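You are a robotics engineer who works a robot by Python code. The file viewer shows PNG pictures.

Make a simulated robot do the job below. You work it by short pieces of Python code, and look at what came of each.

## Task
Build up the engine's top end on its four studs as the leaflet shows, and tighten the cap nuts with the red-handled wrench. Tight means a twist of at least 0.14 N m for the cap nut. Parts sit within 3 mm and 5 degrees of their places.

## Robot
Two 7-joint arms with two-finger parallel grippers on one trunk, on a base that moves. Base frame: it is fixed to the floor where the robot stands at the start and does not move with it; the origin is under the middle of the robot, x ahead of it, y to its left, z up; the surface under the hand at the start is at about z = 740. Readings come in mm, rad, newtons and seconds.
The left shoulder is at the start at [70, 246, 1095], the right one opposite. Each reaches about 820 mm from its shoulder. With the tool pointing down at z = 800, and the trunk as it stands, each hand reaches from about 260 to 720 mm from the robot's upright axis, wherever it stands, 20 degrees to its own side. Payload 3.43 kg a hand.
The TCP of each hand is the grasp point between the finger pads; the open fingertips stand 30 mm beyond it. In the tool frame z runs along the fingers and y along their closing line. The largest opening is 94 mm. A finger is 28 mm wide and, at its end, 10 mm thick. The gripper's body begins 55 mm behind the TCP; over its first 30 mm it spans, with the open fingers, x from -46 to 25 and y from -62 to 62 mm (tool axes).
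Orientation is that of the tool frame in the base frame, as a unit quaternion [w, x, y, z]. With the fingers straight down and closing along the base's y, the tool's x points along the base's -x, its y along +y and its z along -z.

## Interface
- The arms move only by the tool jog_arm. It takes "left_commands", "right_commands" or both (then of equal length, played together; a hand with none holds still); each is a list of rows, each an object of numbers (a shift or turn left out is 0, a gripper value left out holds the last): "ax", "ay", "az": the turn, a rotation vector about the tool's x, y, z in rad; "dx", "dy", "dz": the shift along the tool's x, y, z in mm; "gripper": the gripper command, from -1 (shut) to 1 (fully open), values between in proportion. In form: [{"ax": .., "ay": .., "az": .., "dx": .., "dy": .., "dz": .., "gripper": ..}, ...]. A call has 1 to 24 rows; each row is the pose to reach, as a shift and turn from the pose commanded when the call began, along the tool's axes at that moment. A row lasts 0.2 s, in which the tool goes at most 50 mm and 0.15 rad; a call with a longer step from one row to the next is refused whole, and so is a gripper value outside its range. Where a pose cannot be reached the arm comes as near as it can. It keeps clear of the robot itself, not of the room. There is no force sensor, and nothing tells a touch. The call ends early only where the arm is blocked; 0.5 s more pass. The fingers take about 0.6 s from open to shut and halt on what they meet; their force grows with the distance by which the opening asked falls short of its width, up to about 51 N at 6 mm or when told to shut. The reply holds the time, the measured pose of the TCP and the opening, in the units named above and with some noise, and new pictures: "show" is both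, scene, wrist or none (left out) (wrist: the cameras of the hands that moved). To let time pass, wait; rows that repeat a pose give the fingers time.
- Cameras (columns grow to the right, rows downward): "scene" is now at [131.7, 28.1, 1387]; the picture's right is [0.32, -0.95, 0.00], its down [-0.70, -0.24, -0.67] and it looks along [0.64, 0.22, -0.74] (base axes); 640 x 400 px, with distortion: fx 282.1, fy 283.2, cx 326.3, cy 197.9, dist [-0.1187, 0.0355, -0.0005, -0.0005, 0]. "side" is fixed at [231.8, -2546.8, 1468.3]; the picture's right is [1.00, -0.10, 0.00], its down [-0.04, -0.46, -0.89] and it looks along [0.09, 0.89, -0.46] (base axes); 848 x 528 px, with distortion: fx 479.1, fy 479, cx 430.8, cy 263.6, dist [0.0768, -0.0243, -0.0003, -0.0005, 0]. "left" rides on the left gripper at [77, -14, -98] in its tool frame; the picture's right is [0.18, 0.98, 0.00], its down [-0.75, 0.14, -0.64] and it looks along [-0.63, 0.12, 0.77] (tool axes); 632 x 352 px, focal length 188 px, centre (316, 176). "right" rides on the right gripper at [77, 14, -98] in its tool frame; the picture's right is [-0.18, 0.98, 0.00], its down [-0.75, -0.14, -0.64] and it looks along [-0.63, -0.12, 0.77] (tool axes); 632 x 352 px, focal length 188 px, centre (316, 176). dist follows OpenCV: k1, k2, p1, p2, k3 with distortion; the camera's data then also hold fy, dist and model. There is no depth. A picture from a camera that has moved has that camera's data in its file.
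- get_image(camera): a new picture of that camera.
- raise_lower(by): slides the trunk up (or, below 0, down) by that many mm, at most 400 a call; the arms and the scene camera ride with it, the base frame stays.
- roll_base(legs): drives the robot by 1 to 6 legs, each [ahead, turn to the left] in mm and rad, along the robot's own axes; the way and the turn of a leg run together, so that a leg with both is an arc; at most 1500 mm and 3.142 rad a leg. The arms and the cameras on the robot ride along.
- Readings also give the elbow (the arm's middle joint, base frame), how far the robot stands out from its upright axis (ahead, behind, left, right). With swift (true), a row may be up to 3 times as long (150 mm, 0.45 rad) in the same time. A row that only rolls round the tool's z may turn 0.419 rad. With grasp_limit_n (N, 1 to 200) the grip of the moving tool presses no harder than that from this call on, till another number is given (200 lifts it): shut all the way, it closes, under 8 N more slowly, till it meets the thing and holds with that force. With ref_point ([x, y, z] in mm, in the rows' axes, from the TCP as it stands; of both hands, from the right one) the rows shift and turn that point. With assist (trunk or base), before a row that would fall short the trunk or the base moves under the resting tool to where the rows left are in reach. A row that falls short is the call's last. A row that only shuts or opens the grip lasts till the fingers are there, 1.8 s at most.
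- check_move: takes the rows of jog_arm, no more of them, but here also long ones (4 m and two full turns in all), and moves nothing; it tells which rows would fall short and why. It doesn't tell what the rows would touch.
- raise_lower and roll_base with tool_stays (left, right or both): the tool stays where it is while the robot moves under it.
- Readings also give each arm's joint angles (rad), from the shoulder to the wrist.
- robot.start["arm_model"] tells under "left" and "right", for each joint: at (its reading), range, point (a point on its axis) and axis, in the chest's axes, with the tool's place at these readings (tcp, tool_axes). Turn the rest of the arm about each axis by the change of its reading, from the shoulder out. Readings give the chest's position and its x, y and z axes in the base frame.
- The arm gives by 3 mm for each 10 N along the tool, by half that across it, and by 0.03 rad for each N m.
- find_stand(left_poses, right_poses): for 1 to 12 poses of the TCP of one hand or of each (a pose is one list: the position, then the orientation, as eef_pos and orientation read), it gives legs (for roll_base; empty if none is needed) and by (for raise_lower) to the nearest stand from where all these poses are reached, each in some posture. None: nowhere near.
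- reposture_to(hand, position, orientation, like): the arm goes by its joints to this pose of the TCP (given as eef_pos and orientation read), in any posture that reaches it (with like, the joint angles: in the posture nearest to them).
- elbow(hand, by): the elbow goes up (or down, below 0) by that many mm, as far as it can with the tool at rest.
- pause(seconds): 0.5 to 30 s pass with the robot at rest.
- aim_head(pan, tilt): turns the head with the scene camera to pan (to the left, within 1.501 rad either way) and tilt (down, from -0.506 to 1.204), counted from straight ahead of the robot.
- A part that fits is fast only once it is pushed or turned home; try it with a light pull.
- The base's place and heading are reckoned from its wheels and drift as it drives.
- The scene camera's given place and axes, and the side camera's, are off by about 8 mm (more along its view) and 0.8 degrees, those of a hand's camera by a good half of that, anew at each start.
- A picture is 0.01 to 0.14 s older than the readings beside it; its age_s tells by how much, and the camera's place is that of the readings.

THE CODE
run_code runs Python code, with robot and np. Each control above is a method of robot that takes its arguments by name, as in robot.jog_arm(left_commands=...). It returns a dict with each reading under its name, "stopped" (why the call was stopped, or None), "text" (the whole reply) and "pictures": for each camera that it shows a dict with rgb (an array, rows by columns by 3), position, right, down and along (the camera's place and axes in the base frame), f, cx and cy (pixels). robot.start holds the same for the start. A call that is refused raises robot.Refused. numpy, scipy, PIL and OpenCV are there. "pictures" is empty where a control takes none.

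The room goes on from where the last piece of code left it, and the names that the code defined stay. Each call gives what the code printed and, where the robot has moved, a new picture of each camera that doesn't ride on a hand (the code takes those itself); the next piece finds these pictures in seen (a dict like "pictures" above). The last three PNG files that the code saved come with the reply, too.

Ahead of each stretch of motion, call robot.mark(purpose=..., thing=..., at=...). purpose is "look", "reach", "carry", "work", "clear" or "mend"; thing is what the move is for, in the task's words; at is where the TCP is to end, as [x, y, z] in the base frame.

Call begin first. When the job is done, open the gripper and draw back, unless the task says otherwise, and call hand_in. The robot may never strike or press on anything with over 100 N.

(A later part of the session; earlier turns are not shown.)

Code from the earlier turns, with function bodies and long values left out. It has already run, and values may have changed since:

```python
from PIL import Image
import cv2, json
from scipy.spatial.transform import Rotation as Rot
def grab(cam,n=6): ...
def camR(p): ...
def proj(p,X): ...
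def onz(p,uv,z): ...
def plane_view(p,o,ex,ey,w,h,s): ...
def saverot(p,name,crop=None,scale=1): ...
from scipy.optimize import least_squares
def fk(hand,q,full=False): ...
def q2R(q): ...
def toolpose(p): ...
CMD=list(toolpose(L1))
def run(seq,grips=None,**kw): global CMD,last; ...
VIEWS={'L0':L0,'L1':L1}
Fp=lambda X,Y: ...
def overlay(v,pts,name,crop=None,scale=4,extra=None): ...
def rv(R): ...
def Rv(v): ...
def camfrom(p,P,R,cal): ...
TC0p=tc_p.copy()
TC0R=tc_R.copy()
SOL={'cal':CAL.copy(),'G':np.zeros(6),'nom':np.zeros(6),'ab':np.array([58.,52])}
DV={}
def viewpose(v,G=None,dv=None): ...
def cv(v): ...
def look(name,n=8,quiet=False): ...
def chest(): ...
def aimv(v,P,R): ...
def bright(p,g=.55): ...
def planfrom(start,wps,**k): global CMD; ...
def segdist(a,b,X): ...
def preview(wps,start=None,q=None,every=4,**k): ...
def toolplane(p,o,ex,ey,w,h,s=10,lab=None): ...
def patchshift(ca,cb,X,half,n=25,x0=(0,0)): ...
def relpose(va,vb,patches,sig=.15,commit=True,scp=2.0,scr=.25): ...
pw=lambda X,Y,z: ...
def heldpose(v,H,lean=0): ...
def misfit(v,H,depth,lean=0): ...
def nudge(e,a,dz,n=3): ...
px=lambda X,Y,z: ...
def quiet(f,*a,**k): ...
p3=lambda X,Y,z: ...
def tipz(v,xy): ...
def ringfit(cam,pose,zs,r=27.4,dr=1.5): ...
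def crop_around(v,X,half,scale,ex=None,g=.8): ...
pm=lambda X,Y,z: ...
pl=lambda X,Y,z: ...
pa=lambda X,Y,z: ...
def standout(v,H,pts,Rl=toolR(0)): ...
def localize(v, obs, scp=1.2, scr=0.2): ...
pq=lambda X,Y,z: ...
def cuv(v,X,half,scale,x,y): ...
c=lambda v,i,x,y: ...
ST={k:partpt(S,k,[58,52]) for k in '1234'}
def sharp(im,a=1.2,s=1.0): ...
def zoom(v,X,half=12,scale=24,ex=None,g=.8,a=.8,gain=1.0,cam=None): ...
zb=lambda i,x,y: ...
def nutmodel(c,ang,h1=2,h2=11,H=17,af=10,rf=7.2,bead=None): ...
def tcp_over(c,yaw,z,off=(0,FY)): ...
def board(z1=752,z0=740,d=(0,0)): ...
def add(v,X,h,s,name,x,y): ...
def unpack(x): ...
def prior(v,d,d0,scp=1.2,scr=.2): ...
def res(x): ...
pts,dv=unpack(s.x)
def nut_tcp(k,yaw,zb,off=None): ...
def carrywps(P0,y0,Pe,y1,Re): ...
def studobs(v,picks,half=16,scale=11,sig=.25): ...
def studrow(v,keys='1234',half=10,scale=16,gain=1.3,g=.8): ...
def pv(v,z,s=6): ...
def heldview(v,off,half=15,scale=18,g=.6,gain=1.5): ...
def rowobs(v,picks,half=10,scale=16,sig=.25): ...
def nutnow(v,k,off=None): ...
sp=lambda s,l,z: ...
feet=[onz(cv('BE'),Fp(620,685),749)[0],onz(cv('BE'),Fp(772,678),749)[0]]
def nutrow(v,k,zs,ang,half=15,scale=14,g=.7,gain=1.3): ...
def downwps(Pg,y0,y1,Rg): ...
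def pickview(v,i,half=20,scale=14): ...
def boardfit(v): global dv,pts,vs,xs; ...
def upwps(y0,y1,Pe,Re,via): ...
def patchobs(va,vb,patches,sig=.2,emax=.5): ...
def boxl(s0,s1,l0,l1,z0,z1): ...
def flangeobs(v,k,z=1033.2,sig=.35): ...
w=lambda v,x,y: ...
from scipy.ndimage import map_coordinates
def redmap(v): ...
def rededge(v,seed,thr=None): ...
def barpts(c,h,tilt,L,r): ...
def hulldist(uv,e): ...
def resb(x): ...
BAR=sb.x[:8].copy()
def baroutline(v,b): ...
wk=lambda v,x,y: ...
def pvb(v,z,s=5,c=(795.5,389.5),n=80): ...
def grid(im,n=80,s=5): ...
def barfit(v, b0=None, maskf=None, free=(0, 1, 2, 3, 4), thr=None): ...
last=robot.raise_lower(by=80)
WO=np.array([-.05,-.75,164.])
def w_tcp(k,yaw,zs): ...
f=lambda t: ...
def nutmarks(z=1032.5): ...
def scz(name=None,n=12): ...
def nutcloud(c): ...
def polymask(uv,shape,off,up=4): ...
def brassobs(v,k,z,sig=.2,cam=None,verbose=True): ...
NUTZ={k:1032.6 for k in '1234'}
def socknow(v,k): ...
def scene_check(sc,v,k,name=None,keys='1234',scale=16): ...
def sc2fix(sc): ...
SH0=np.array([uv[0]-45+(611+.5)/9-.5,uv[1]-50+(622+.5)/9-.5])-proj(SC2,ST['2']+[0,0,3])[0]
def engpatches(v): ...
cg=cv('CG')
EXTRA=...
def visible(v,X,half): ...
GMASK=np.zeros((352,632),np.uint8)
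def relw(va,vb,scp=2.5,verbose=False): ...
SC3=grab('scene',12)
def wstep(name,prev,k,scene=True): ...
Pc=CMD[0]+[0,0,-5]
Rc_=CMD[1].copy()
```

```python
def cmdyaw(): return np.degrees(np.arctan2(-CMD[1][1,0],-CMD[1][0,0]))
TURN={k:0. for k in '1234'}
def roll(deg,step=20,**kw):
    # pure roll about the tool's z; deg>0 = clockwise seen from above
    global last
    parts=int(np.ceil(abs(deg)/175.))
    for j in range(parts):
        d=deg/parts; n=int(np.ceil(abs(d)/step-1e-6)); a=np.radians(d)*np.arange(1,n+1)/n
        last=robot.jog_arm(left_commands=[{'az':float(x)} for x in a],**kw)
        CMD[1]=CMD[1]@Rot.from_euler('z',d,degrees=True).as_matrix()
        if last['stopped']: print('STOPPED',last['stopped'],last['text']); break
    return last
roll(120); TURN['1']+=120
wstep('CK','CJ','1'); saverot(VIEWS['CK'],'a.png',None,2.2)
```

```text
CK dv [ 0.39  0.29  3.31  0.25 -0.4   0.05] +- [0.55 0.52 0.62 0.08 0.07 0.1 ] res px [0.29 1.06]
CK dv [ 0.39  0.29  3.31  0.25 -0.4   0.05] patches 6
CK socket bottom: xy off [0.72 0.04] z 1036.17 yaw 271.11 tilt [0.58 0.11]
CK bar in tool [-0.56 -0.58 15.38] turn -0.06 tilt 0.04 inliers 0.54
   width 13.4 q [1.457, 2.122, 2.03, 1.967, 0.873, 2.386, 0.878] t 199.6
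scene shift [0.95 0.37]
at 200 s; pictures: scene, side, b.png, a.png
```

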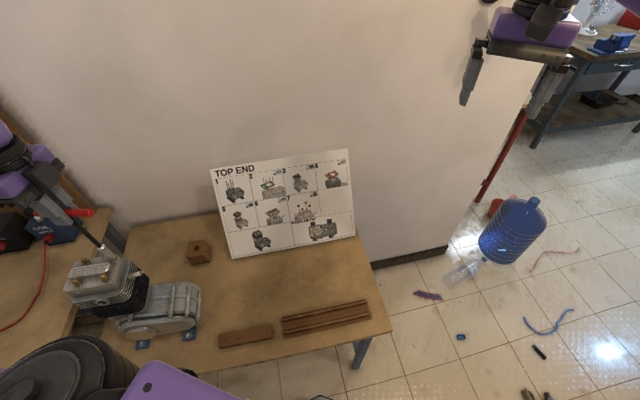

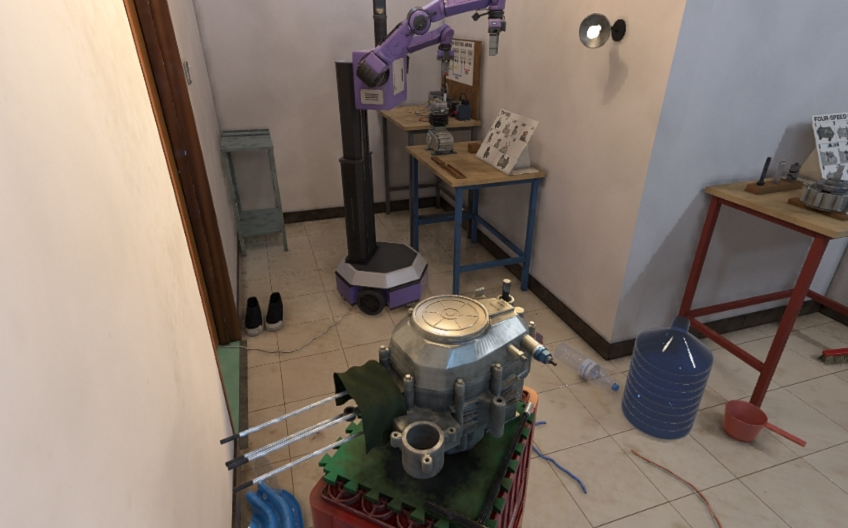

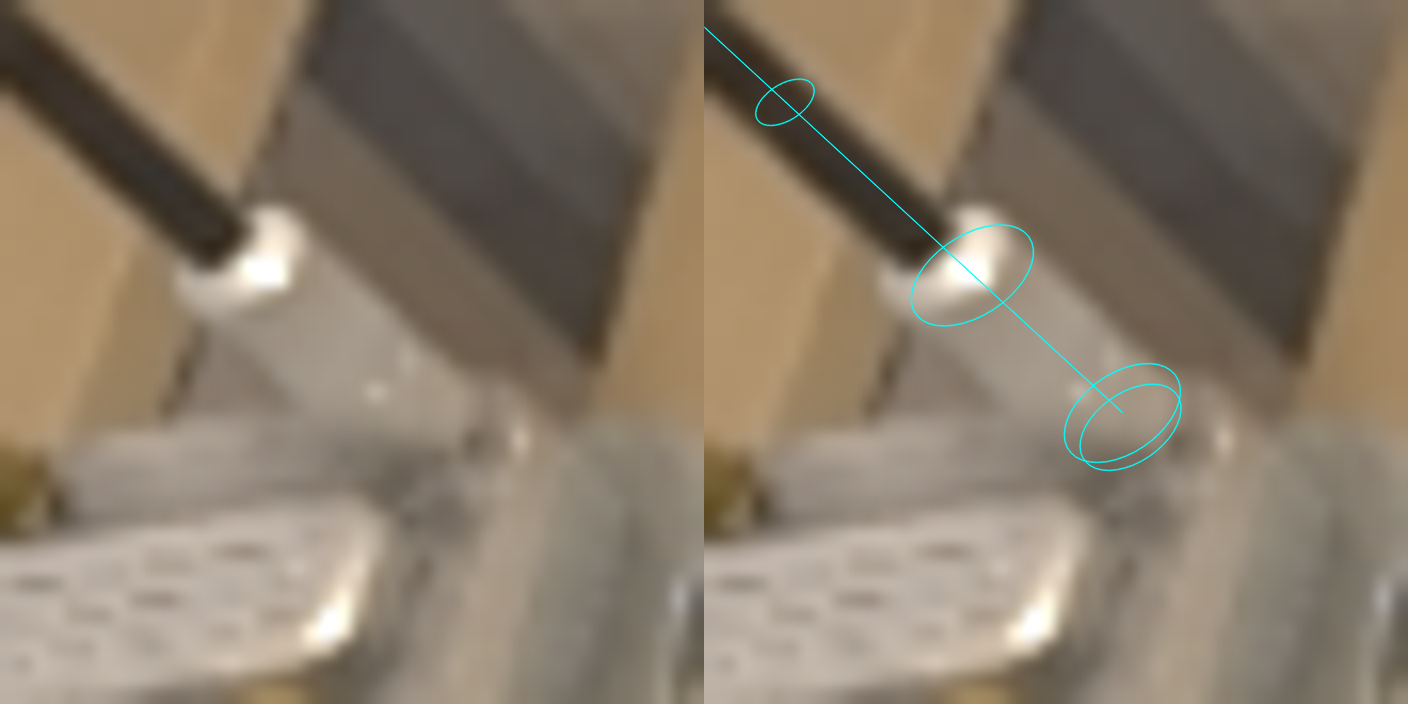

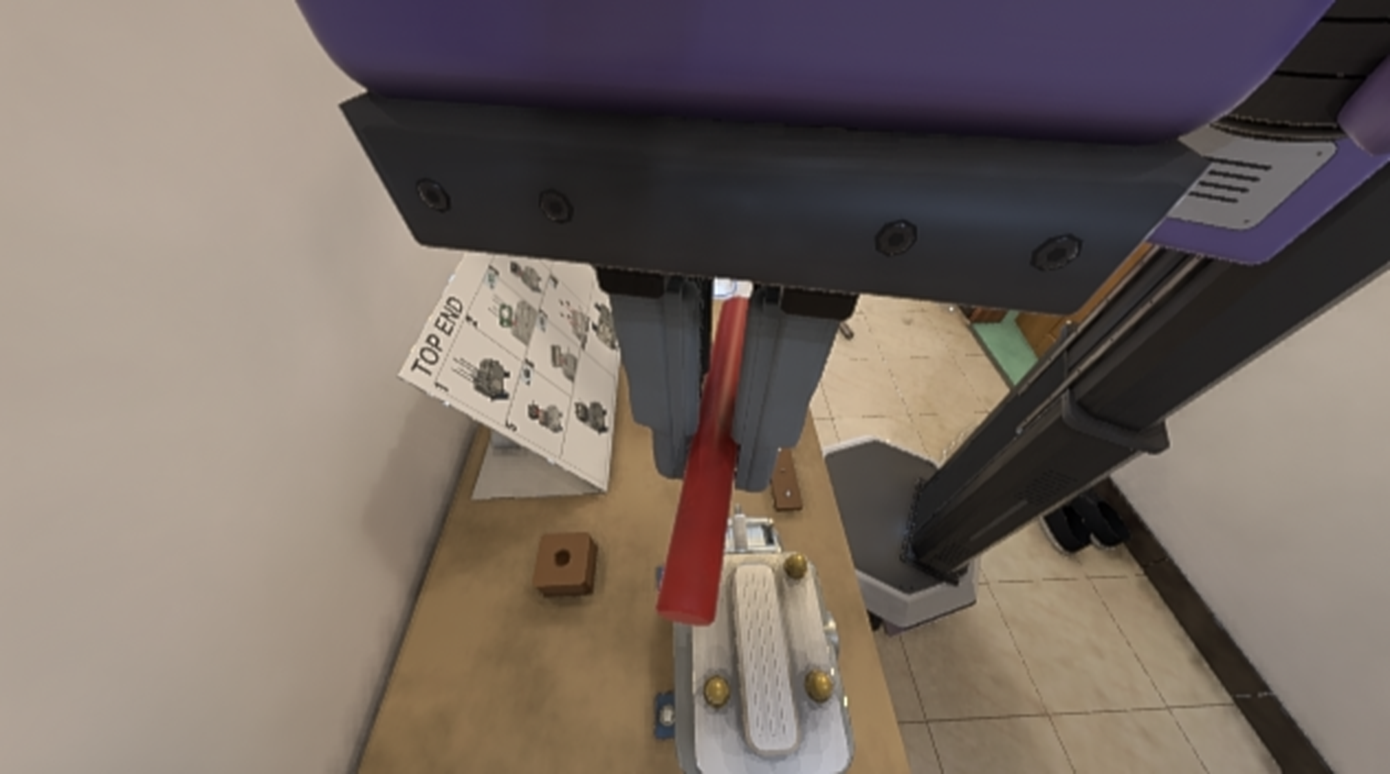

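```python
def tshift(a,b,uv,half):
    ga=cv2.GaussianBlur(a['rgb'].astype(np.float32).mean(2),(0,0),.6); gb=cv2.GaussianBlur(b['rgb'].astype(np.float32).mean(2),(0,0),.6)
    yy,xx=np.mgrid[-half:half+1,-half:half+1]; wgt=np.exp(-(xx**2+yy**2)/(2*(half*.6)**2))
    S_=lambda g,d:map_coordinates(g,[uv[1]+yy+d[1],uv[0]+xx+d[0]],order=3)
    A=S_(ga,(0,0))
    def rs(d):
        Bv=S_(gb,d); M=np.stack([Bv.ravel(),np.ones(Bv.size)],1)*wgt.reshape(-1,1); y=(A*wgt).ravel(); return M@np.linalg.lstsq(M,y,rcond=None)[0]-y
    d0=min(([i,j] for i in range(-3,4) for j in range(-3,4)),key=lambda d:np.sum(rs(d)**2))
    return least_squares(rs,np.array(d0,float)+.01,diff_step=None).x
def sink(a,b,k,zs):
    ref=np.mean([tshift(a,b,proj(a,X)[0]+SH0,5) for X in [ST[x]+[0,0,3] for x in '1234' if x!=k]+[sp(-25,0,1040)]],0)
    X=np.r_[ST[k][:2],zs+42]; d=tshift(a,b,proj(a,X)[0]+SH0,5)-ref
    hd=X[:2]-a['position'][:2]; hd/=np.linalg.norm(hd); lat=np.r_[hd[1],-hd[0],0]
    J=np.stack([proj(a,X+[0,0,1])[0]-proj(a,X)[0],proj(a,X+lat)[0]-proj(a,X)[0]],1); r=np.linalg.solve(J,d)
    print('   scene: dz %.2f lateral %.2f (ref shift %s)'%(r[0],r[1],ref)); return r
sink(VIEWS['sCI'],VIEWS['sCJ'],'1',1038); sink(VIEWS['sCJ'],VIEWS['sCK'],'1',1038); sink(SC3,VIEWS['sCI'],'1',1043)
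def holeobs(v,sig=.3):
    cam=cv(v); X=np.r_[HOLE,790.]
    if not visible(v,X,14): return None
    im=plane_view(cam,X-[20,20,0],[1,0,0],[0,1,0],40,40,3).astype(float).mean(2); yy,xx=np.mgrid[:120,:120]; r=np.hypot(xx-60,yy-60)/3
    bg=np.median(im[(r>14)&(r<19)]); wv=np.clip((bg-im)/bg-.1,0,.15)*(r<15); c=np.array([(wv*xx).sum(),(wv*yy).sum()])/wv.sum()/3-20
    return (X,proj(cam,X+np.r_[c,0])[0],sig)
HOLE=np.array([795.6,389.9])
def absloc(v,k,d0=None,verbose=False):
    DV[v]=np.zeros(6) if d0 is None else np.array(d0,float)
    for it in range(2):
        ob=[x for x in [brassobs(v,kk,NUTZ[kk],verbose=verbose and it==1) for kk in '1234' if kk!=k and visible(v,ST[kk],8)]+[holeobs(v)] if x]
        p=VIEWS[v]; nom=SOL['nom']; Xs=np.array([o_[0] for o_ in ob]); U=np.array([o_[1] for o_ in ob]); sg=np.array([[o_[2]] for o_ in ob])
        def rs(d):
            P,R=viewpose(v,None,d); cam=camfrom(p,P,R,SOL['cal'])
            return np.concatenate([((proj(cam,Xs)-U)/sg).ravel(),d[:3]/[1.5,1.5,4],d[3:]/[.25,.25,.8],(p['reading'][0]-P)/.9,rv(p['reading'][1]@R.T)/.15,(p['position']-P-R@(TC0p+nom[:3]))/.9,rv(camR(p).T@Rv(nom[3:])@TC0R@R.T)/.15])
        s=least_squares(rs,DV[v]+1e-3,loss='soft_l1',f_scale=2); DV[v]=s.x
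    print(v,'dv',s.x,'+-',np.sqrt(np.diag(np.linalg.inv(s.jac.T@s.jac)))[[2,5]],'n',len(ob),'res %.2f'%np.abs(s.fun[:2*len(ob)]*np.repeat(sg,2)).max()); return socknow(v,k)
for v in ('CG','CH','CI','CJ','CK'): absloc(v,'1',DV[v])
```

```text
scene: dz -1.22 lateral 0.80 (ref shift [0.02 0.01])
   scene: dz -0.42 lateral 0.28 (ref shift [-0.24  0.  ])
   scene: dz -3.78 lateral -0.20 (ref shift [0.   0.01])
CG dv [-0.05  1.55  1.85  0.11  0.21 -0.12] +- [0.57 0.09] n 3 res 0.14
CG socket bottom: xy off [-0.66  1.86] z 1056.34 yaw 30.88 tilt [-0.21  0.11]
CH dv [-0.42  0.63  1.65  0.2  -0.04 -0.2 ] +- [0.53 0.09] n 4 res 0.29
CH socket bottom: xy off [ 0.37 -0.82] z 1044.00 yaw 30.86 tilt [0.22 0.06]
CI dv [-0.4   0.97  0.86  0.23 -0.09 -0.2 ] +- [0.54 0.09] n 4 res 0.12
CI socket bottom: xy off [0.22 0.09] z 1038.72 yaw 30.86 tilt [0.27 0.09]
CJ dv [-0.43  0.39  4.7   0.39 -0.25 -0.21] +- [0.56 0.09] n 4 res 0.30
CJ socket bottom: xy off [ 0.67 -0.03] z 1037.56 yaw 30.85 tilt [0.43 0.25]
CK dv [ 0.71  0.89  3.88  0.1  -0.32 -0.07] +- [0.54 0.09] n 4 res 0.26
CK socket bottom: xy off [0.84 0.21] z 1036.73 yaw 270.98 tilt [ 0.51 -0.04]
at 200 s; pictures: none, as the robot has not moved
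```

```python
def wlook(name,k,prev=None,zs=1037):
    look(name,12,True); d0=DV[prev] if prev else None; c=absloc(name,k,d0); b,_=barfit(name)
    VIEWS['s'+name]=grab('scene',12)
    if prev and 's'+prev in VIEWS: sink(VIEWS['s'+prev],VIEWS['s'+name],k,zs)
    print('   turned',TURN[k],'width',last['left_width'],'q',last['left_joint angles'],'t',last['t'])
    return c
roll(150); TURN['1']+=150
wlook('CL','1','CK'); sink(VIEWS['sCJ'],VIEWS['sCL'],'1',1038)
scene_check(VIEWS['sCL'],'CL','1','b.png','234');
```

```text
Traceback (most recent call last):
  File "code167", line 2, in wlook
    look(name,12,True); d0=DV[prev] if prev else None; c=absloc(name,k,d0); b,_=barfit(name)
                                                         ~~~~~~^^^^^^^^^^^
  File "code166", line 32, in absloc
    s=least_squares(rs,DV[v]+1e-3,loss='soft_l1',f_scale=2); DV[v]=s.x
  File "code166", line 31, in rs
    return np.concatenate([((proj(cam,Xs)-U)/sg).ravel(),d[:3]/[1.5,1.5,4],d[3:]/[.25,.25,.8],(p['reading'][0]-P)/.9,rv(p['reading'][1]@R.T)/.15,(p['position']-P-R@(TC0p+nom[:3]))/.9,rv(camR(p).T@Rv(nom[3:])@TC0R@R.T)/.15])
                             ~~~~^^^^^^^^
  File "code2", line 15, in proj
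    X=np.atleast_2d(np.array(X,float)); c=(X-np.array(p['position']))@camR(p).T
                                           ~^~~~~~~~~~~~~~~~~~~~~~~~
ValueError: operands could not be broadcast together with shapes (1,0) (3,)
at 202 s; pictures: scene, side
```

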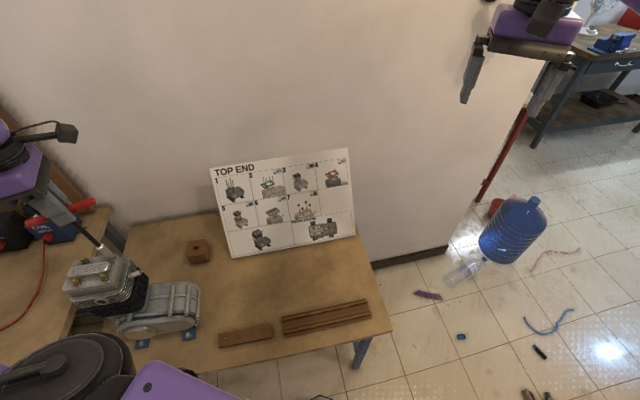

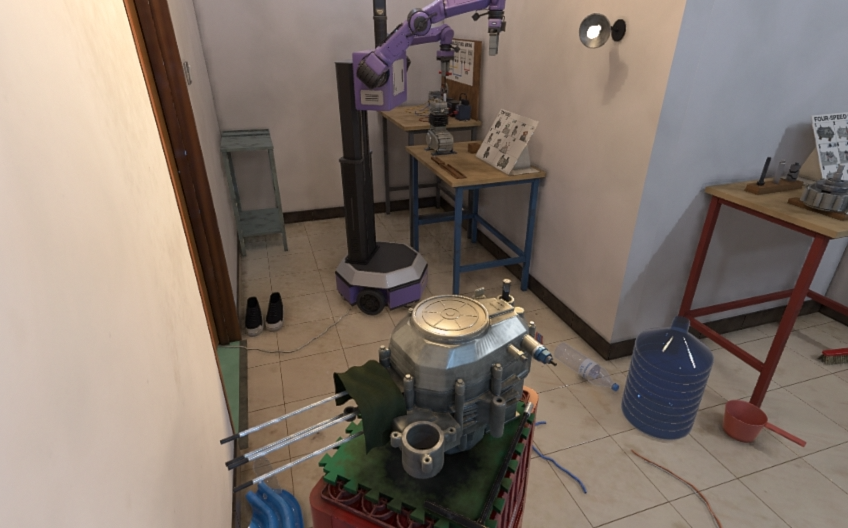

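```python
print(last['left_width'],last['left_joint angles'],last['left_eef_pos'],cmdyaw()); barfit('CL')
VIEWS['sCL']=grab('scene',12); sink(VIEWS['sCK'],VIEWS['sCL'],'1',1037); sink(VIEWS['sCJ'],VIEWS['sCL'],'1',1038)
saverot(VIEWS['CL'],'a.png',None,2.2); scene_check(VIEWS['sCL'],'CL','1','b.png','234');
```

```text
13.4 [1.126, 2.234, 2.194, 1.962, 1.213, 2.093, -1.606] [615.0, 440.1, 1200.3] 121.0730082483976
CL bar in tool [-0.37 -0.47 15.  ] turn -0.12 tilt 1.64 inliers 0.64
   scene: dz 0.14 lateral 0.20 (ref shift [-1.02 -0.8 ])
   scene: dz 0.13 lateral -0.33 (ref shift [-0.99 -0.82])
scene shift [0.95 0.37]
at 202 s; pictures: a.png, b.png
```

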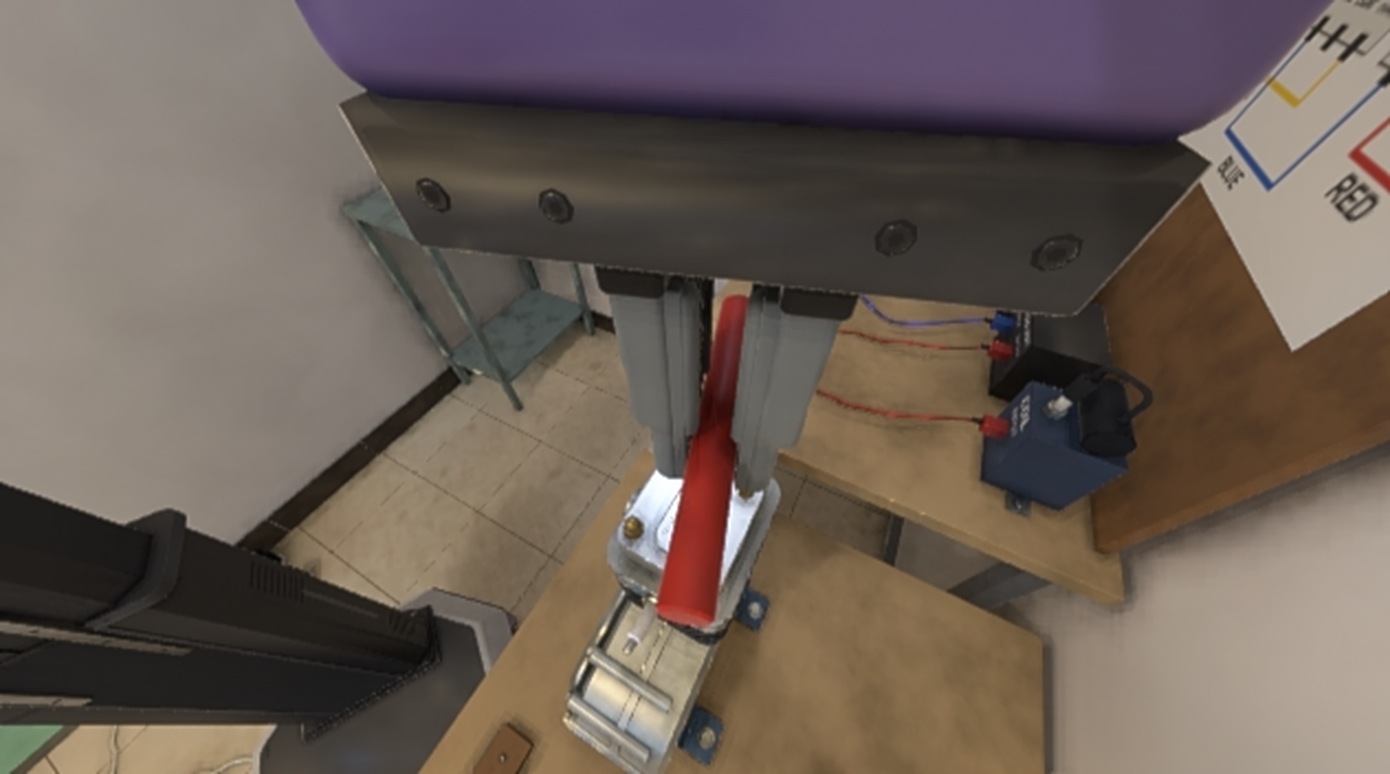

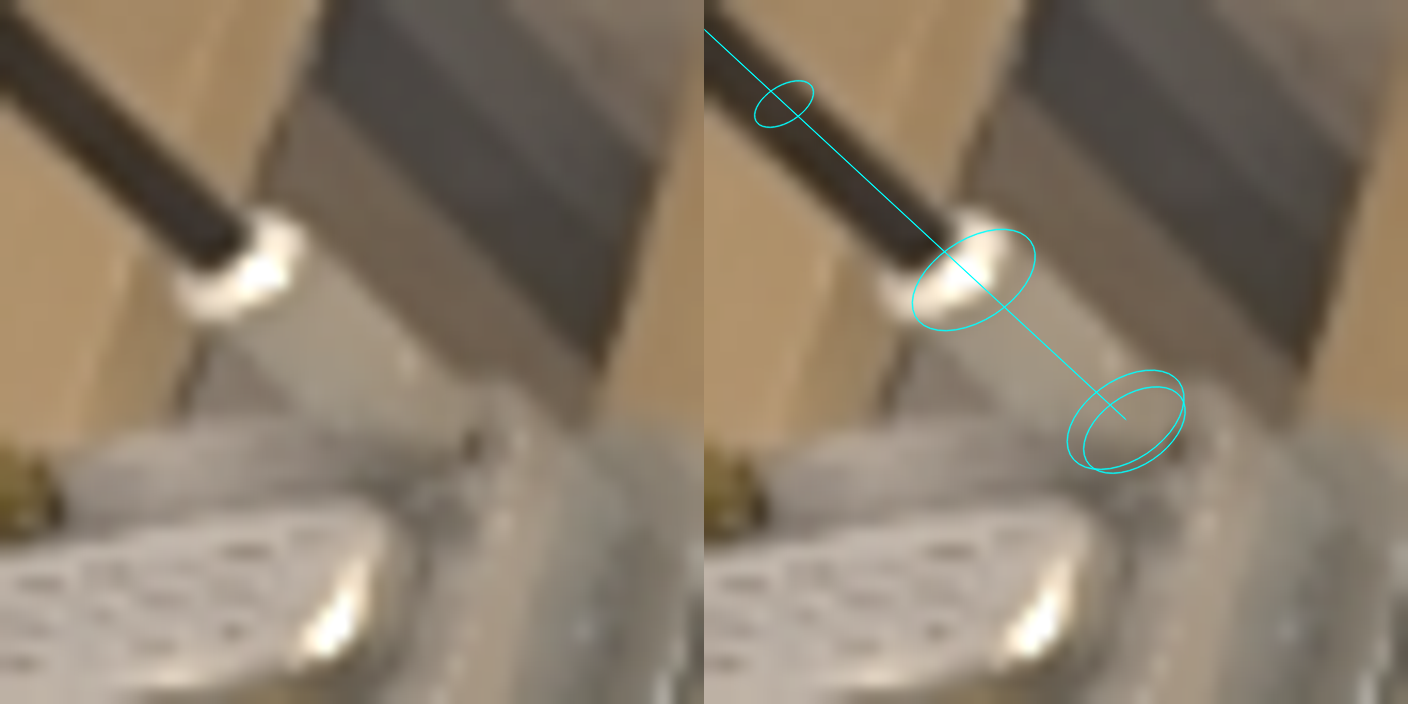

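```python
for v in ('CH','CI','CJ','CK','CL'):
    p=VIEWS[v]; print(v,'cmd',p['cmd'][0].round(1),'read',p['reading'][0],'cam',toolpose(p)[0].round(1), 'fk',(chest()[0]+chest()[1]@fk('left',np.array(p['q']))[0]).round(1))
a=VIEWS['sCJ']
for v in ('sCK','sCL'):
    print(v,VIEWS[v]['position'],[tshift(a,VIEWS[v],proj(a,X)[0]+SH0,5).round(2).tolist() for X in [ST[x]+[0,0,3] for x in '234']+[sp(-25,0,1040),np.r_[ST['1'][:2],1080]]])
uv=np.round(proj(a,np.r_[ST['1'][:2],1060])[0]).astype(int); crop=(uv[0]-16,uv[1]-16,uv[0]+16,uv[1]+16)
Image.fromarray(np.hstack([overlay(bright(VIEWS[v],.8),[uv+[-2,-4],uv+[11,9]],None,crop,13)[::-1,::-1] for v in ('sCI','sCJ','sCK','sCL')])).save('b.png')
Image.fromarray(np.vstack([np.hstack([overlay(v,[],None,cr,10) for v in ('CG','CJ','CK','CL')]) for cr in [(280,200,320,225),(300,60,340,85)]])).save('a.png')
```

```text
CH cmd [ 613.   439.3 1207.9] read [ 614.9  438.5 1208.8] cam [ 613.8  437.9 1208.4] fk [ 614.9  438.6 1204.3]
CI cmd [ 612.7  439.8 1203.4] read [ 615.3  438.7 1203.9] cam [ 613.7  438.3 1202.2] fk [ 614.5  439.1 1199.5]
CJ cmd [ 612.7  439.8 1198.4] read [ 614.7  438.1 1202.5] cam [ 614.3  438.3 1201. ] fk [ 615.7  439.8 1197.2]
CK cmd [ 612.7  439.8 1198.4] read [ 614.3  439.  1201.4] cam [ 612.5  437.5 1201.3] fk [ 615.   440.2 1197.3]
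CL cmd [ 612.7  439.8 1198.4] read [ 615.   440.1 1200.3] cam [ 614.1  440.5 1200.5] fk [ 614.7  439.8 1200.8]
sCK [ 334.8  -42.6 1548.9] [[0.01, 0.01], [-0.97, 0.02], [0.01, 0.01], [-0.02, -0.03], [-0.0, 0.02]]
sCL [ 335.   -41.8 1545.5] [[-1.02, -1.01], [-0.99, -0.64], [-0.99, -0.99], [-0.98, -0.63], [-1.18, -0.74]]
at 202 s; pictures: b.png, a.png
```

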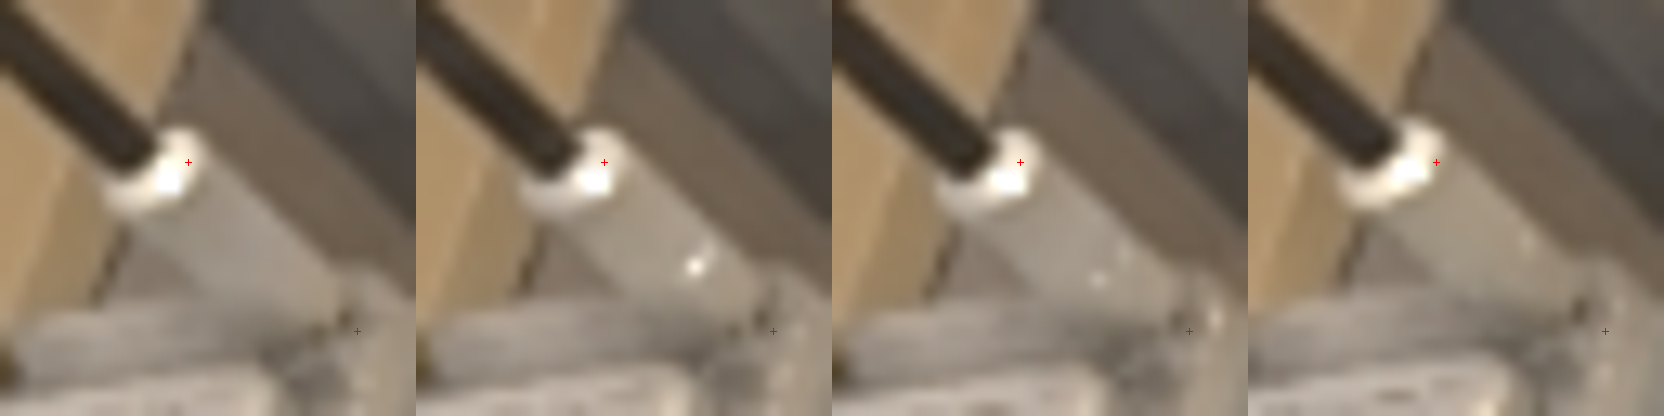

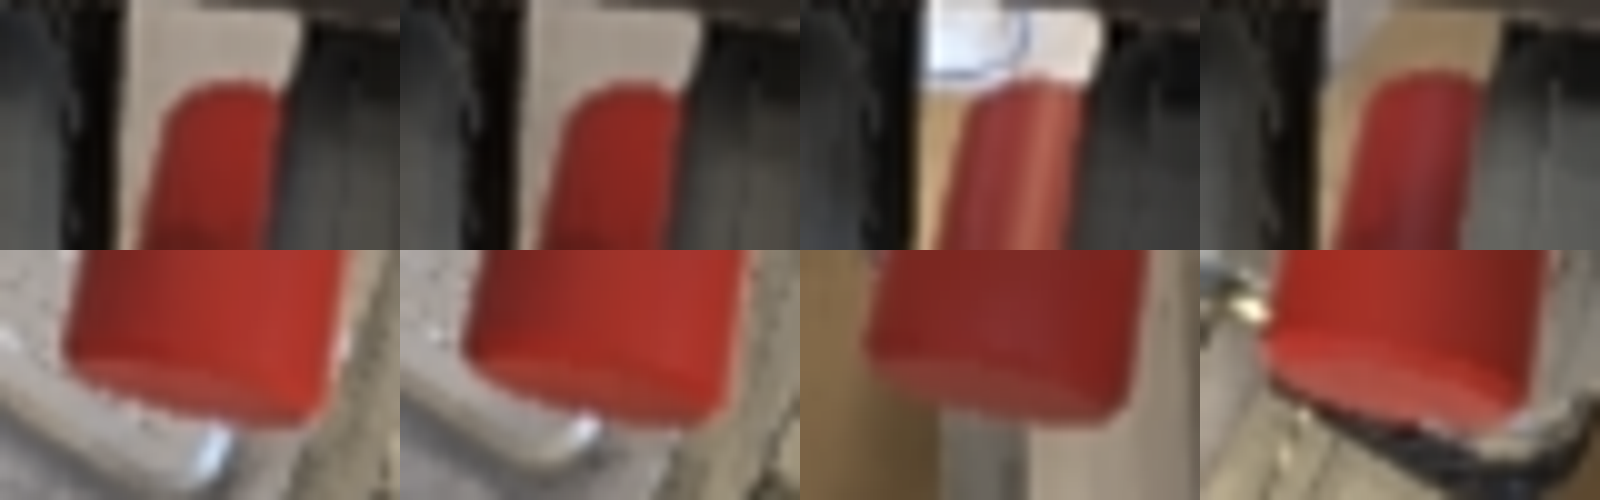

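```python
def tshift(a,b,uv,half):
    ga=cv2.GaussianBlur(a['rgb'].astype(float).mean(2),(0,0),.7); gb=cv2.GaussianBlur(b['rgb'].astype(float).mean(2),(0,0),.7)
    u0=np.round(uv).astype(int); m=half+8; ga=ga[u0[1]-m:u0[1]+m+1,u0[0]-m:u0[0]+m+1]; gb=gb[u0[1]-m:u0[1]+m+1,u0[0]-m:u0[0]+m+1]
    yy,xx=np.mgrid[-half:half+1,-half:half+1]; wgt=np.exp(-(xx**2+yy**2)/(2*(half*.6)**2))
    S_=lambda g,d:map_coordinates(g,[m+yy+d[1],m+xx+d[0]],order=3)
    A=S_(ga,(0,0))
    def rs(d):
        Bv=S_(gb,d-10); M=np.stack([Bv.ravel(),np.ones(Bv.size)],1)*wgt.reshape(-1,1); y=(A*wgt).ravel(); return M@np.linalg.lstsq(M,y,rcond=None)[0]-y
    d0=min((np.array([i,j],float)+10 for i in range(-4,5) for j in range(-4,5)),key=lambda d:np.sum(rs(d)**2))
    return least_squares(rs,d0,diff_step=1e-4).x-10
for v in ('sCI','sCK','sCL'):
    print(v,[tshift(a,VIEWS[v],proj(a,X)[0]+SH0,5).round(2).tolist() for X in [ST[x]+[0,0,3] for x in '234']+[sp(-25,0,1040),np.r_[ST['1'][:2],1080]]]); sink(a,VIEWS[v],'1',1038)
sink(SC3,a,'1',1043);
```

```text
sCI [[-0.19, -0.18], [-0.4, 0.13], [-0.2, 0.05], [-0.31, 0.26], [-0.6, -0.12]]
   scene: dz 0.89 lateral -0.17 (ref shift [-0.27  0.06])
sCK [[-0.03, -0.3], [-0.44, -0.06], [-0.3, -0.04], [-0.25, 0.11], [-0.11, 0.07]]
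   scene: dz -0.52 lateral -0.01 (ref shift [-0.26 -0.07])
sCL [[-1.24, -1.27], [-1.37, -0.62], [-0.9, -0.56], [-0.94, -0.72], [-1.21, -0.58]]
   scene: dz -0.30 lateral -0.41 (ref shift [-1.11 -0.79])
   scene: dz -5.36 lateral -0.33 (ref shift [ 0.21 -0.03])
at 202 s; pictures: none, as the robot has not moved
```

```python
def stroke(k,steps,wstop=14.2):
    for d in steps:
        roll(d); TURN[k]+=d; print('  turned',TURN[k],'width',last['left_width'],'J7',last['left_joint angles'][6],'z',last['left_eef_pos'][2],'yaw read-cmd %.2f'%((np.degrees(np.arctan2(-q2R(last['left_orientation'])[1,0],-q2R(last['left_orientation'])[0,0]))-cmdyaw()+180)%360-180))
        if last['left_width']>wstop or last['stopped']: return True
    return False
stroke('1',[30,30])
def absloc(v,k,d0=None,verbose=False):
    DV[v]=np.zeros(6) if d0 is None else np.array(d0,float)
    for it in range(2):
        ob=[x for x in [brassobs(v,kk,NUTZ[kk],verbose=verbose and it==1) for kk in '1234' if kk!=k and visible(v,ST[kk],7)]+[holeobs(v)] if x]
        p=VIEWS[v]; nom=SOL['nom']; Xs=np.array([o_[0] for o_ in ob]).reshape(-1,3); U=np.array([o_[1] for o_ in ob]).reshape(-1,2); sg=np.array([[o_[2]] for o_ in ob]).reshape(-1,1)
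        def rs(d):
            P,R=viewpose(v,None,d); cam=camfrom(p,P,R,SOL['cal'])
            return np.concatenate([((proj(cam,Xs)-U)/sg).ravel(),d[:3]/[1.5,1.5,4],d[3:]/[.25,.25,.8],(p['reading'][0]-P)/.9,rv(p['reading'][1]@R.T)/.15,(p['position']-P-R@(TC0p+nom[:3]))/.9,rv(camR(p).T@Rv(nom[3:])@TC0R@R.T)/.15])
        s=least_squares(rs,DV[v]+1e-3,loss='soft_l1',f_scale=2); DV[v]=s.x
    print(v,'dv',s.x,'n',len(ob),'res %.2f'%np.abs(np.r_[0,s.fun[:2*len(ob)]*np.repeat(sg,2)]).max()); return socknow(v,k)
absloc('CL','1'); wlook('CM','1','CL'); saverot(VIEWS['CM'],'a.png',None,2.2)
```

```text
turned 300.0 width 13.4 J7 -2.115 z 1200.6 yaw read-cmd -0.02
  turned 330.0 width 13.4 J7 -2.632 z 1200.4 yaw read-cmd -0.30
CL dv [-0.58  0.86  2.93 -0.09 -0.11  0.1 ] n 1 res 0.09
CL socket bottom: xy off [0.3  0.13] z 1035.79 yaw 121.15 tilt [ 0.29 -0.23]
CM dv [-0.32  1.16  2.76 -0.08 -0.3  -0.27] n 3 res 0.18
CM socket bottom: xy off [ 1.17 -0.3 ] z 1035.63 yaw 60.79 tilt [ 0.48 -0.22]
CM bar in tool [-0.01 -0.77 13.1 ] turn -0.13 tilt 0.81 inliers 0.71
   scene: dz -0.09 lateral 0.39 (ref shift [ 0.06 -0.05])
   turned 330.0 width 13.4 q [1.038, 2.276, 2.222, 1.96, 1.311, 2.002, -2.632] t 203.6
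at 204 s; pictures: scene, side, a.png
```

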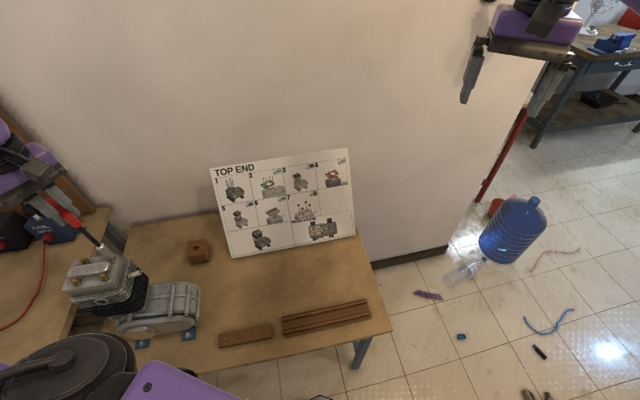

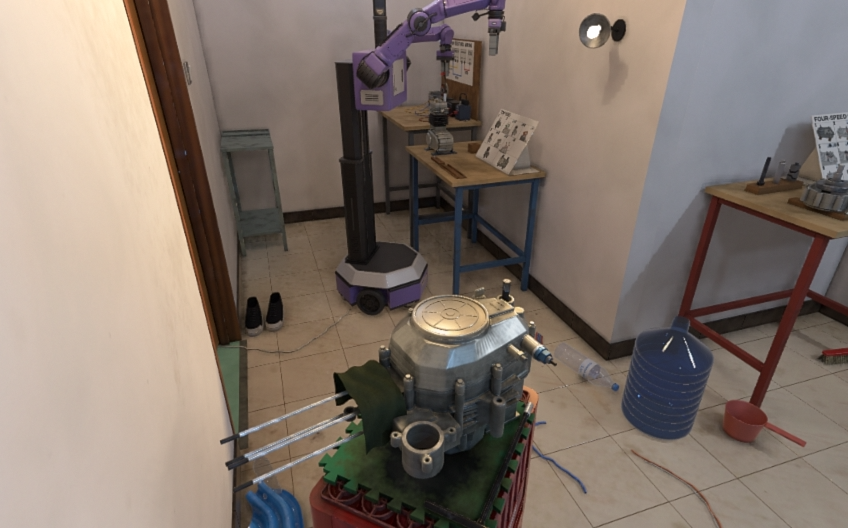

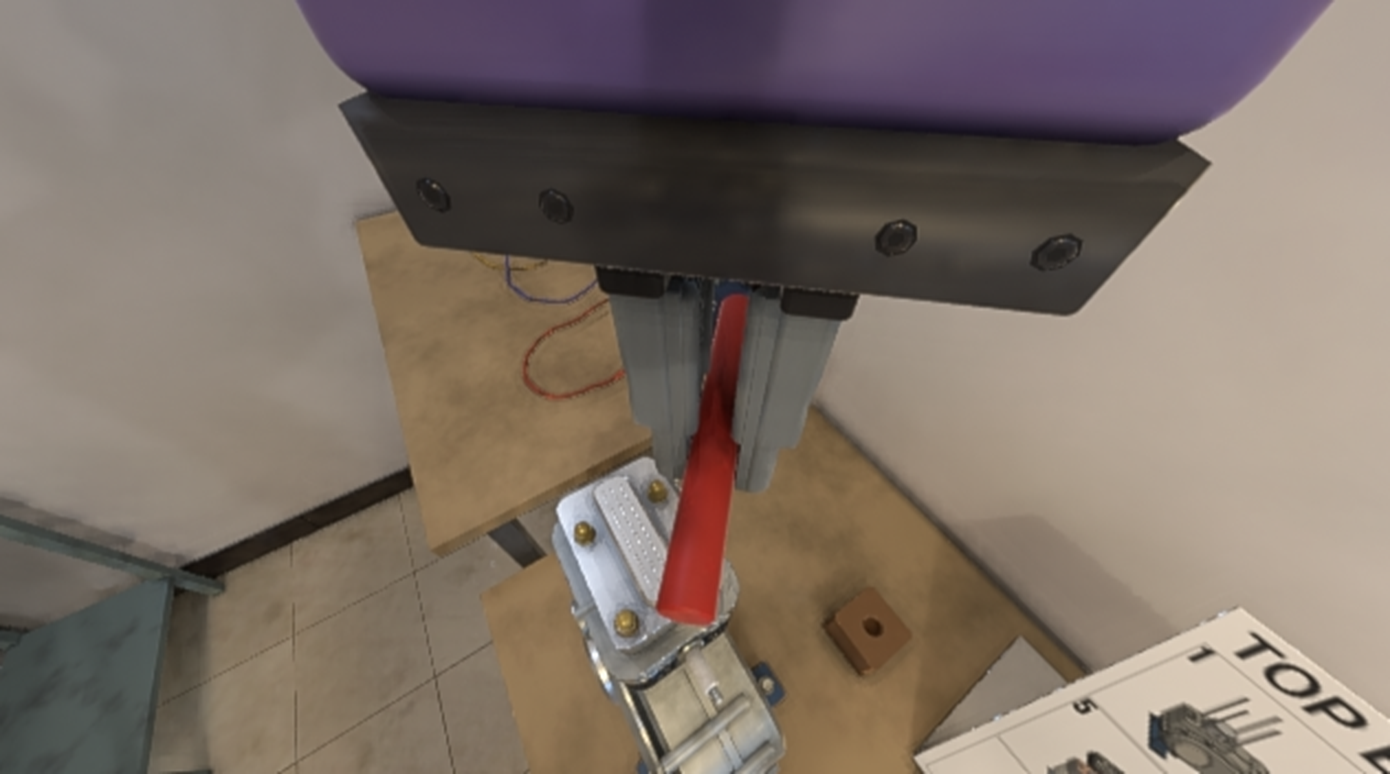

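```python
def lift(dz):
    P=CMD[0].copy(); R=CMD[1].copy(); return run([(P+[0,0,dz*.4],R),(P+[0,0,dz],R)])
lift(14)
roll(-303,step=23.5)
look('CN',12,True); absloc('CN','1'); barfit('CN'); print(last['left_joint angles'],cmdyaw())
VIEWS['sCN']=grab('scene',16); scene_check(VIEWS['sCN'],'CN','1','b.png','234')
Image.fromarray(np.vstack([np.hstack([overlay(v,[],None,cr,10) for v in ('CG','CJ','CM','CN')]) for cr in [(280,200,320,225),(300,60,340,85)]])).save('a.png')
```

```text
CN dv [ 0.53  1.46  0.93  0.09 -0.04 -0.3 ] n 3 res 0.11
CN socket bottom: xy off [0.69 0.06] z 1047.78 yaw 3.76 tilt [ 0.22 -0.05]
CN bar in tool [-0.3  -0.76 13.48] turn -0.33 tilt 0.19 inliers 0.68
[1.639, 2.061, 1.96, 1.948, 0.609, 2.651, 2.314] 4.073655881305662
scene shift [0.99 0.4 ]
at 208 s; pictures: scene, side, b.png, a.png
```

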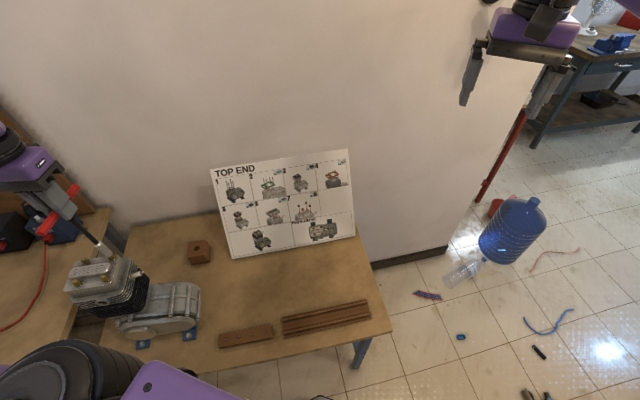

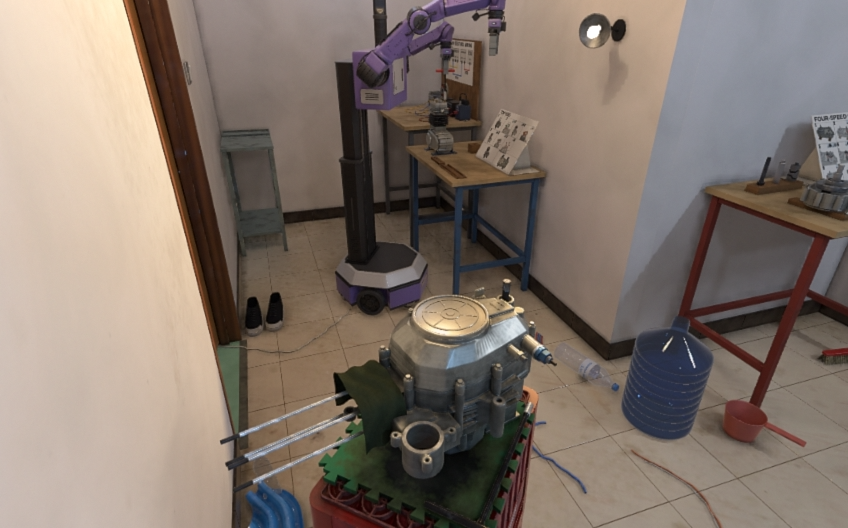

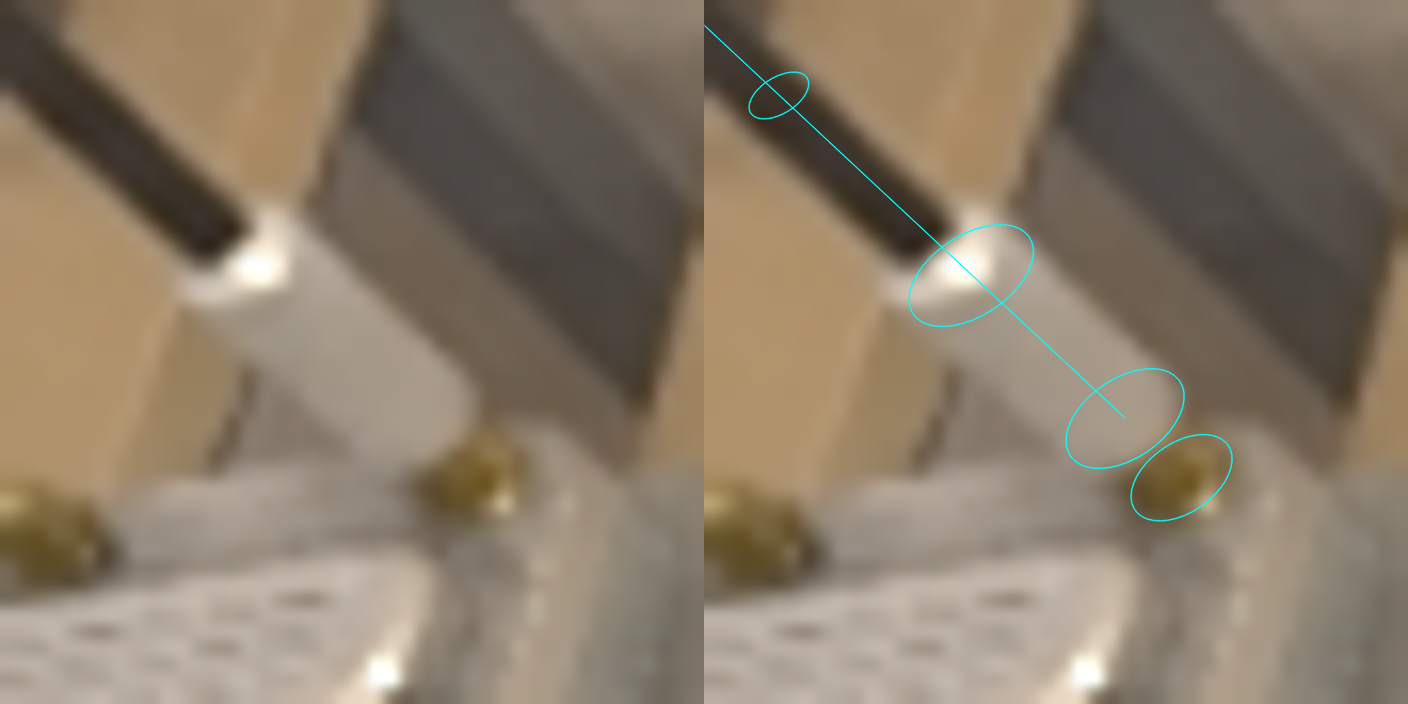

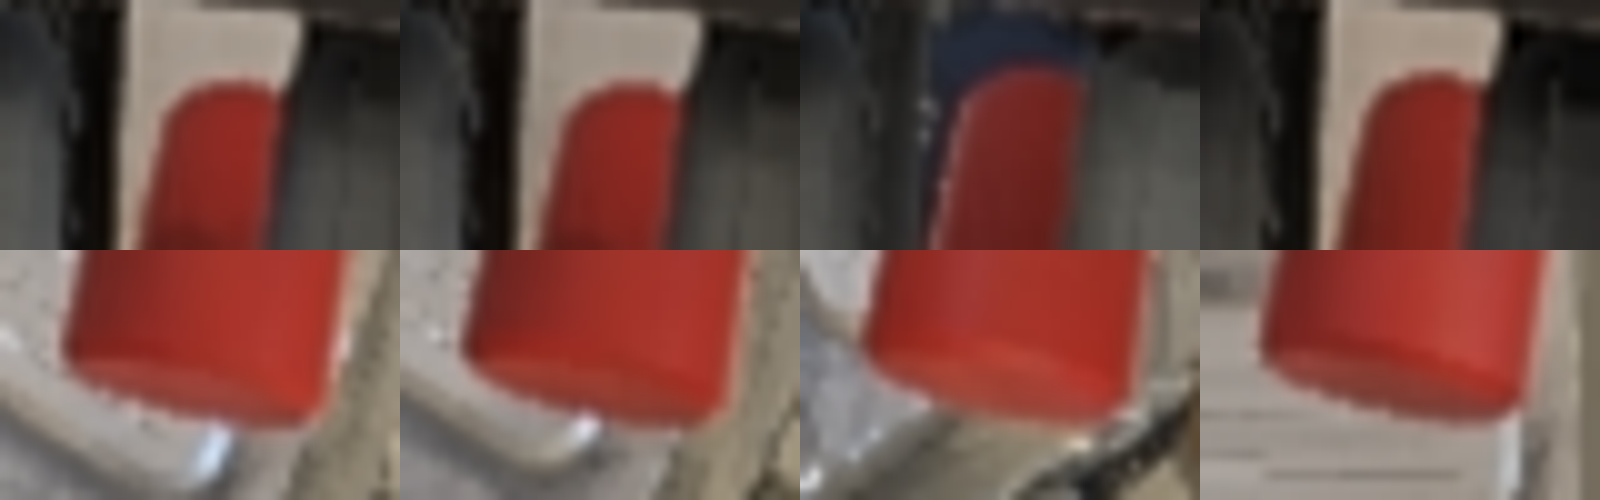

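```python
WO[2]=164.4
P=CMD[0].copy(); R=CMD[1].copy()
run([(P+[-.3,0,-6],R),(P+[-.4,0,-11],R),(P+[-.4,0,-14.3],R)])
look('CO',12,True); relw('CN','CO'); socknow('CO','1'); barfit('CO'); VIEWS['sCO']=grab('scene',16); sink(VIEWS['sCJ'],VIEWS['sCO'],'1',1038)
relw('CJ','CO'); socknow('CO','1'); print(VIEWS['CO']['reading'][0],toolpose(VIEWS['CO'])[0],CMD[0])
```

```text
CO dv [-0.02  0.97  3.14  0.13 -0.13 -0.31] +- [0.15 0.15 0.28 0.03 0.04 0.03] res px [0.04 0.11 0.09 0.08 0.15 0.28 0.18 0.05 0.13 0.53]
CO dv [-0.02  0.97  3.14  0.13 -0.13 -0.31] patches 10
CO socket bottom: xy off [-0.03 -0.32] z 1036.80 yaw 3.75 tilt [ 0.31 -0.01]
CO bar in tool [-0.31 -0.77 13.49] turn -0.32 tilt 0.21 inliers 0.68
   scene: dz -1.18 lateral -0.39 (ref shift [-0.12  0.07])
CO dv [-0.17  1.6   2.26  0.06 -0.24 -0.3 ] +- [0.19 0.21 0.35 0.04 0.05 0.04] res px [0.28 0.16 0.04 0.41 0.07 0.21]
CO dv [-0.17  1.6   2.26  0.06 -0.24 -0.3 ] patches 10
CO socket bottom: xy off [0.15 0.11] z 1035.92 yaw 3.76 tilt [ 0.42 -0.08]
[ 614.5  438.9 1201.1] [ 614.06  438.93 1198.32] [ 612.25  439.8  1198.14]
at 210 s; pictures: scene, side
```

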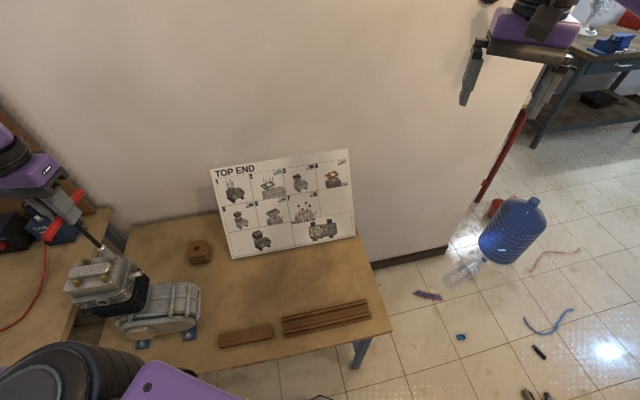

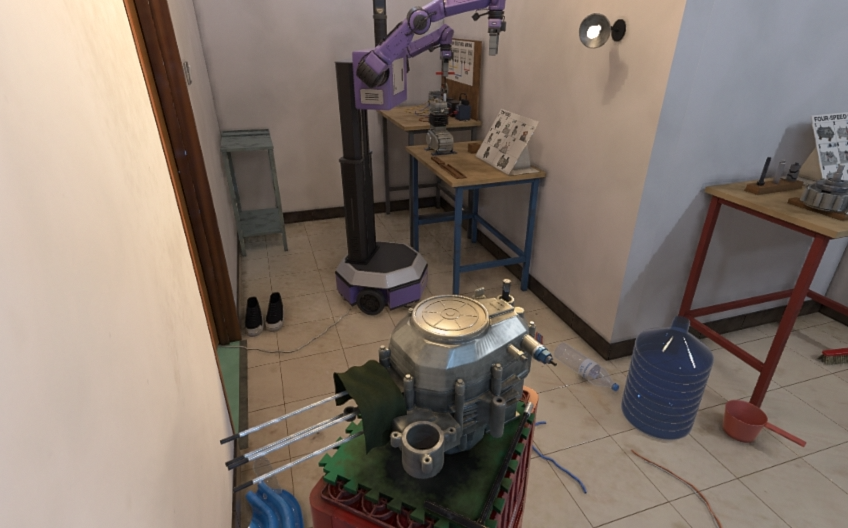

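```python
r=stroke('1',[38]*8,wstop=13.9)
wlook('CP','1','CO'); saverot(VIEWS['CP'],'a.png',(200,20,440,240),4)
```

```text
turned 368.0 width 13.4 J7 1.775 z 1200.9 yaw read-cmd -0.15
  turned 406.0 width 13.4 J7 1.168 z 1200.7 yaw read-cmd -0.09
  turned 444.0 width 13.4 J7 0.559 z 1200.6 yaw read-cmd -0.18
  turned 482.0 width 13.4 J7 -0.073 z 1200.3 yaw read-cmd -0.28
  turned 520.0 width 13.4 J7 -0.707 z 1200.1 yaw read-cmd -0.26
  turned 558.0 width 13.4 J7 -1.342 z 1200.0 yaw read-cmd -0.12
  turned 596.0 width 13.4 J7 -1.993 z 1199.8 yaw read-cmd -0.21
  turned 634.0 width 13.4 J7 -2.642 z 1200.4 yaw read-cmd -0.07
CP dv [-0.75  1.3   2.63 -0.13  0.07 -0.06] n 3 res 0.12
CP socket bottom: xy off [-0.73 -0.32] z 1036.29 yaw 60.00 tilt [ 0.11 -0.27]
CP bar in tool [-0.03 -0.77 12.81] turn -0.10 tilt 0.69 inliers 0.70
   scene: dz -0.98 lateral 0.01 (ref shift [-0.49 -0.29])
   turned 634.0 width 13.4 q [1.038, 2.278, 2.211, 1.967, 1.311, 1.997, -2.642] t 217.0
at 217 s; pictures: scene, side, a.png
```

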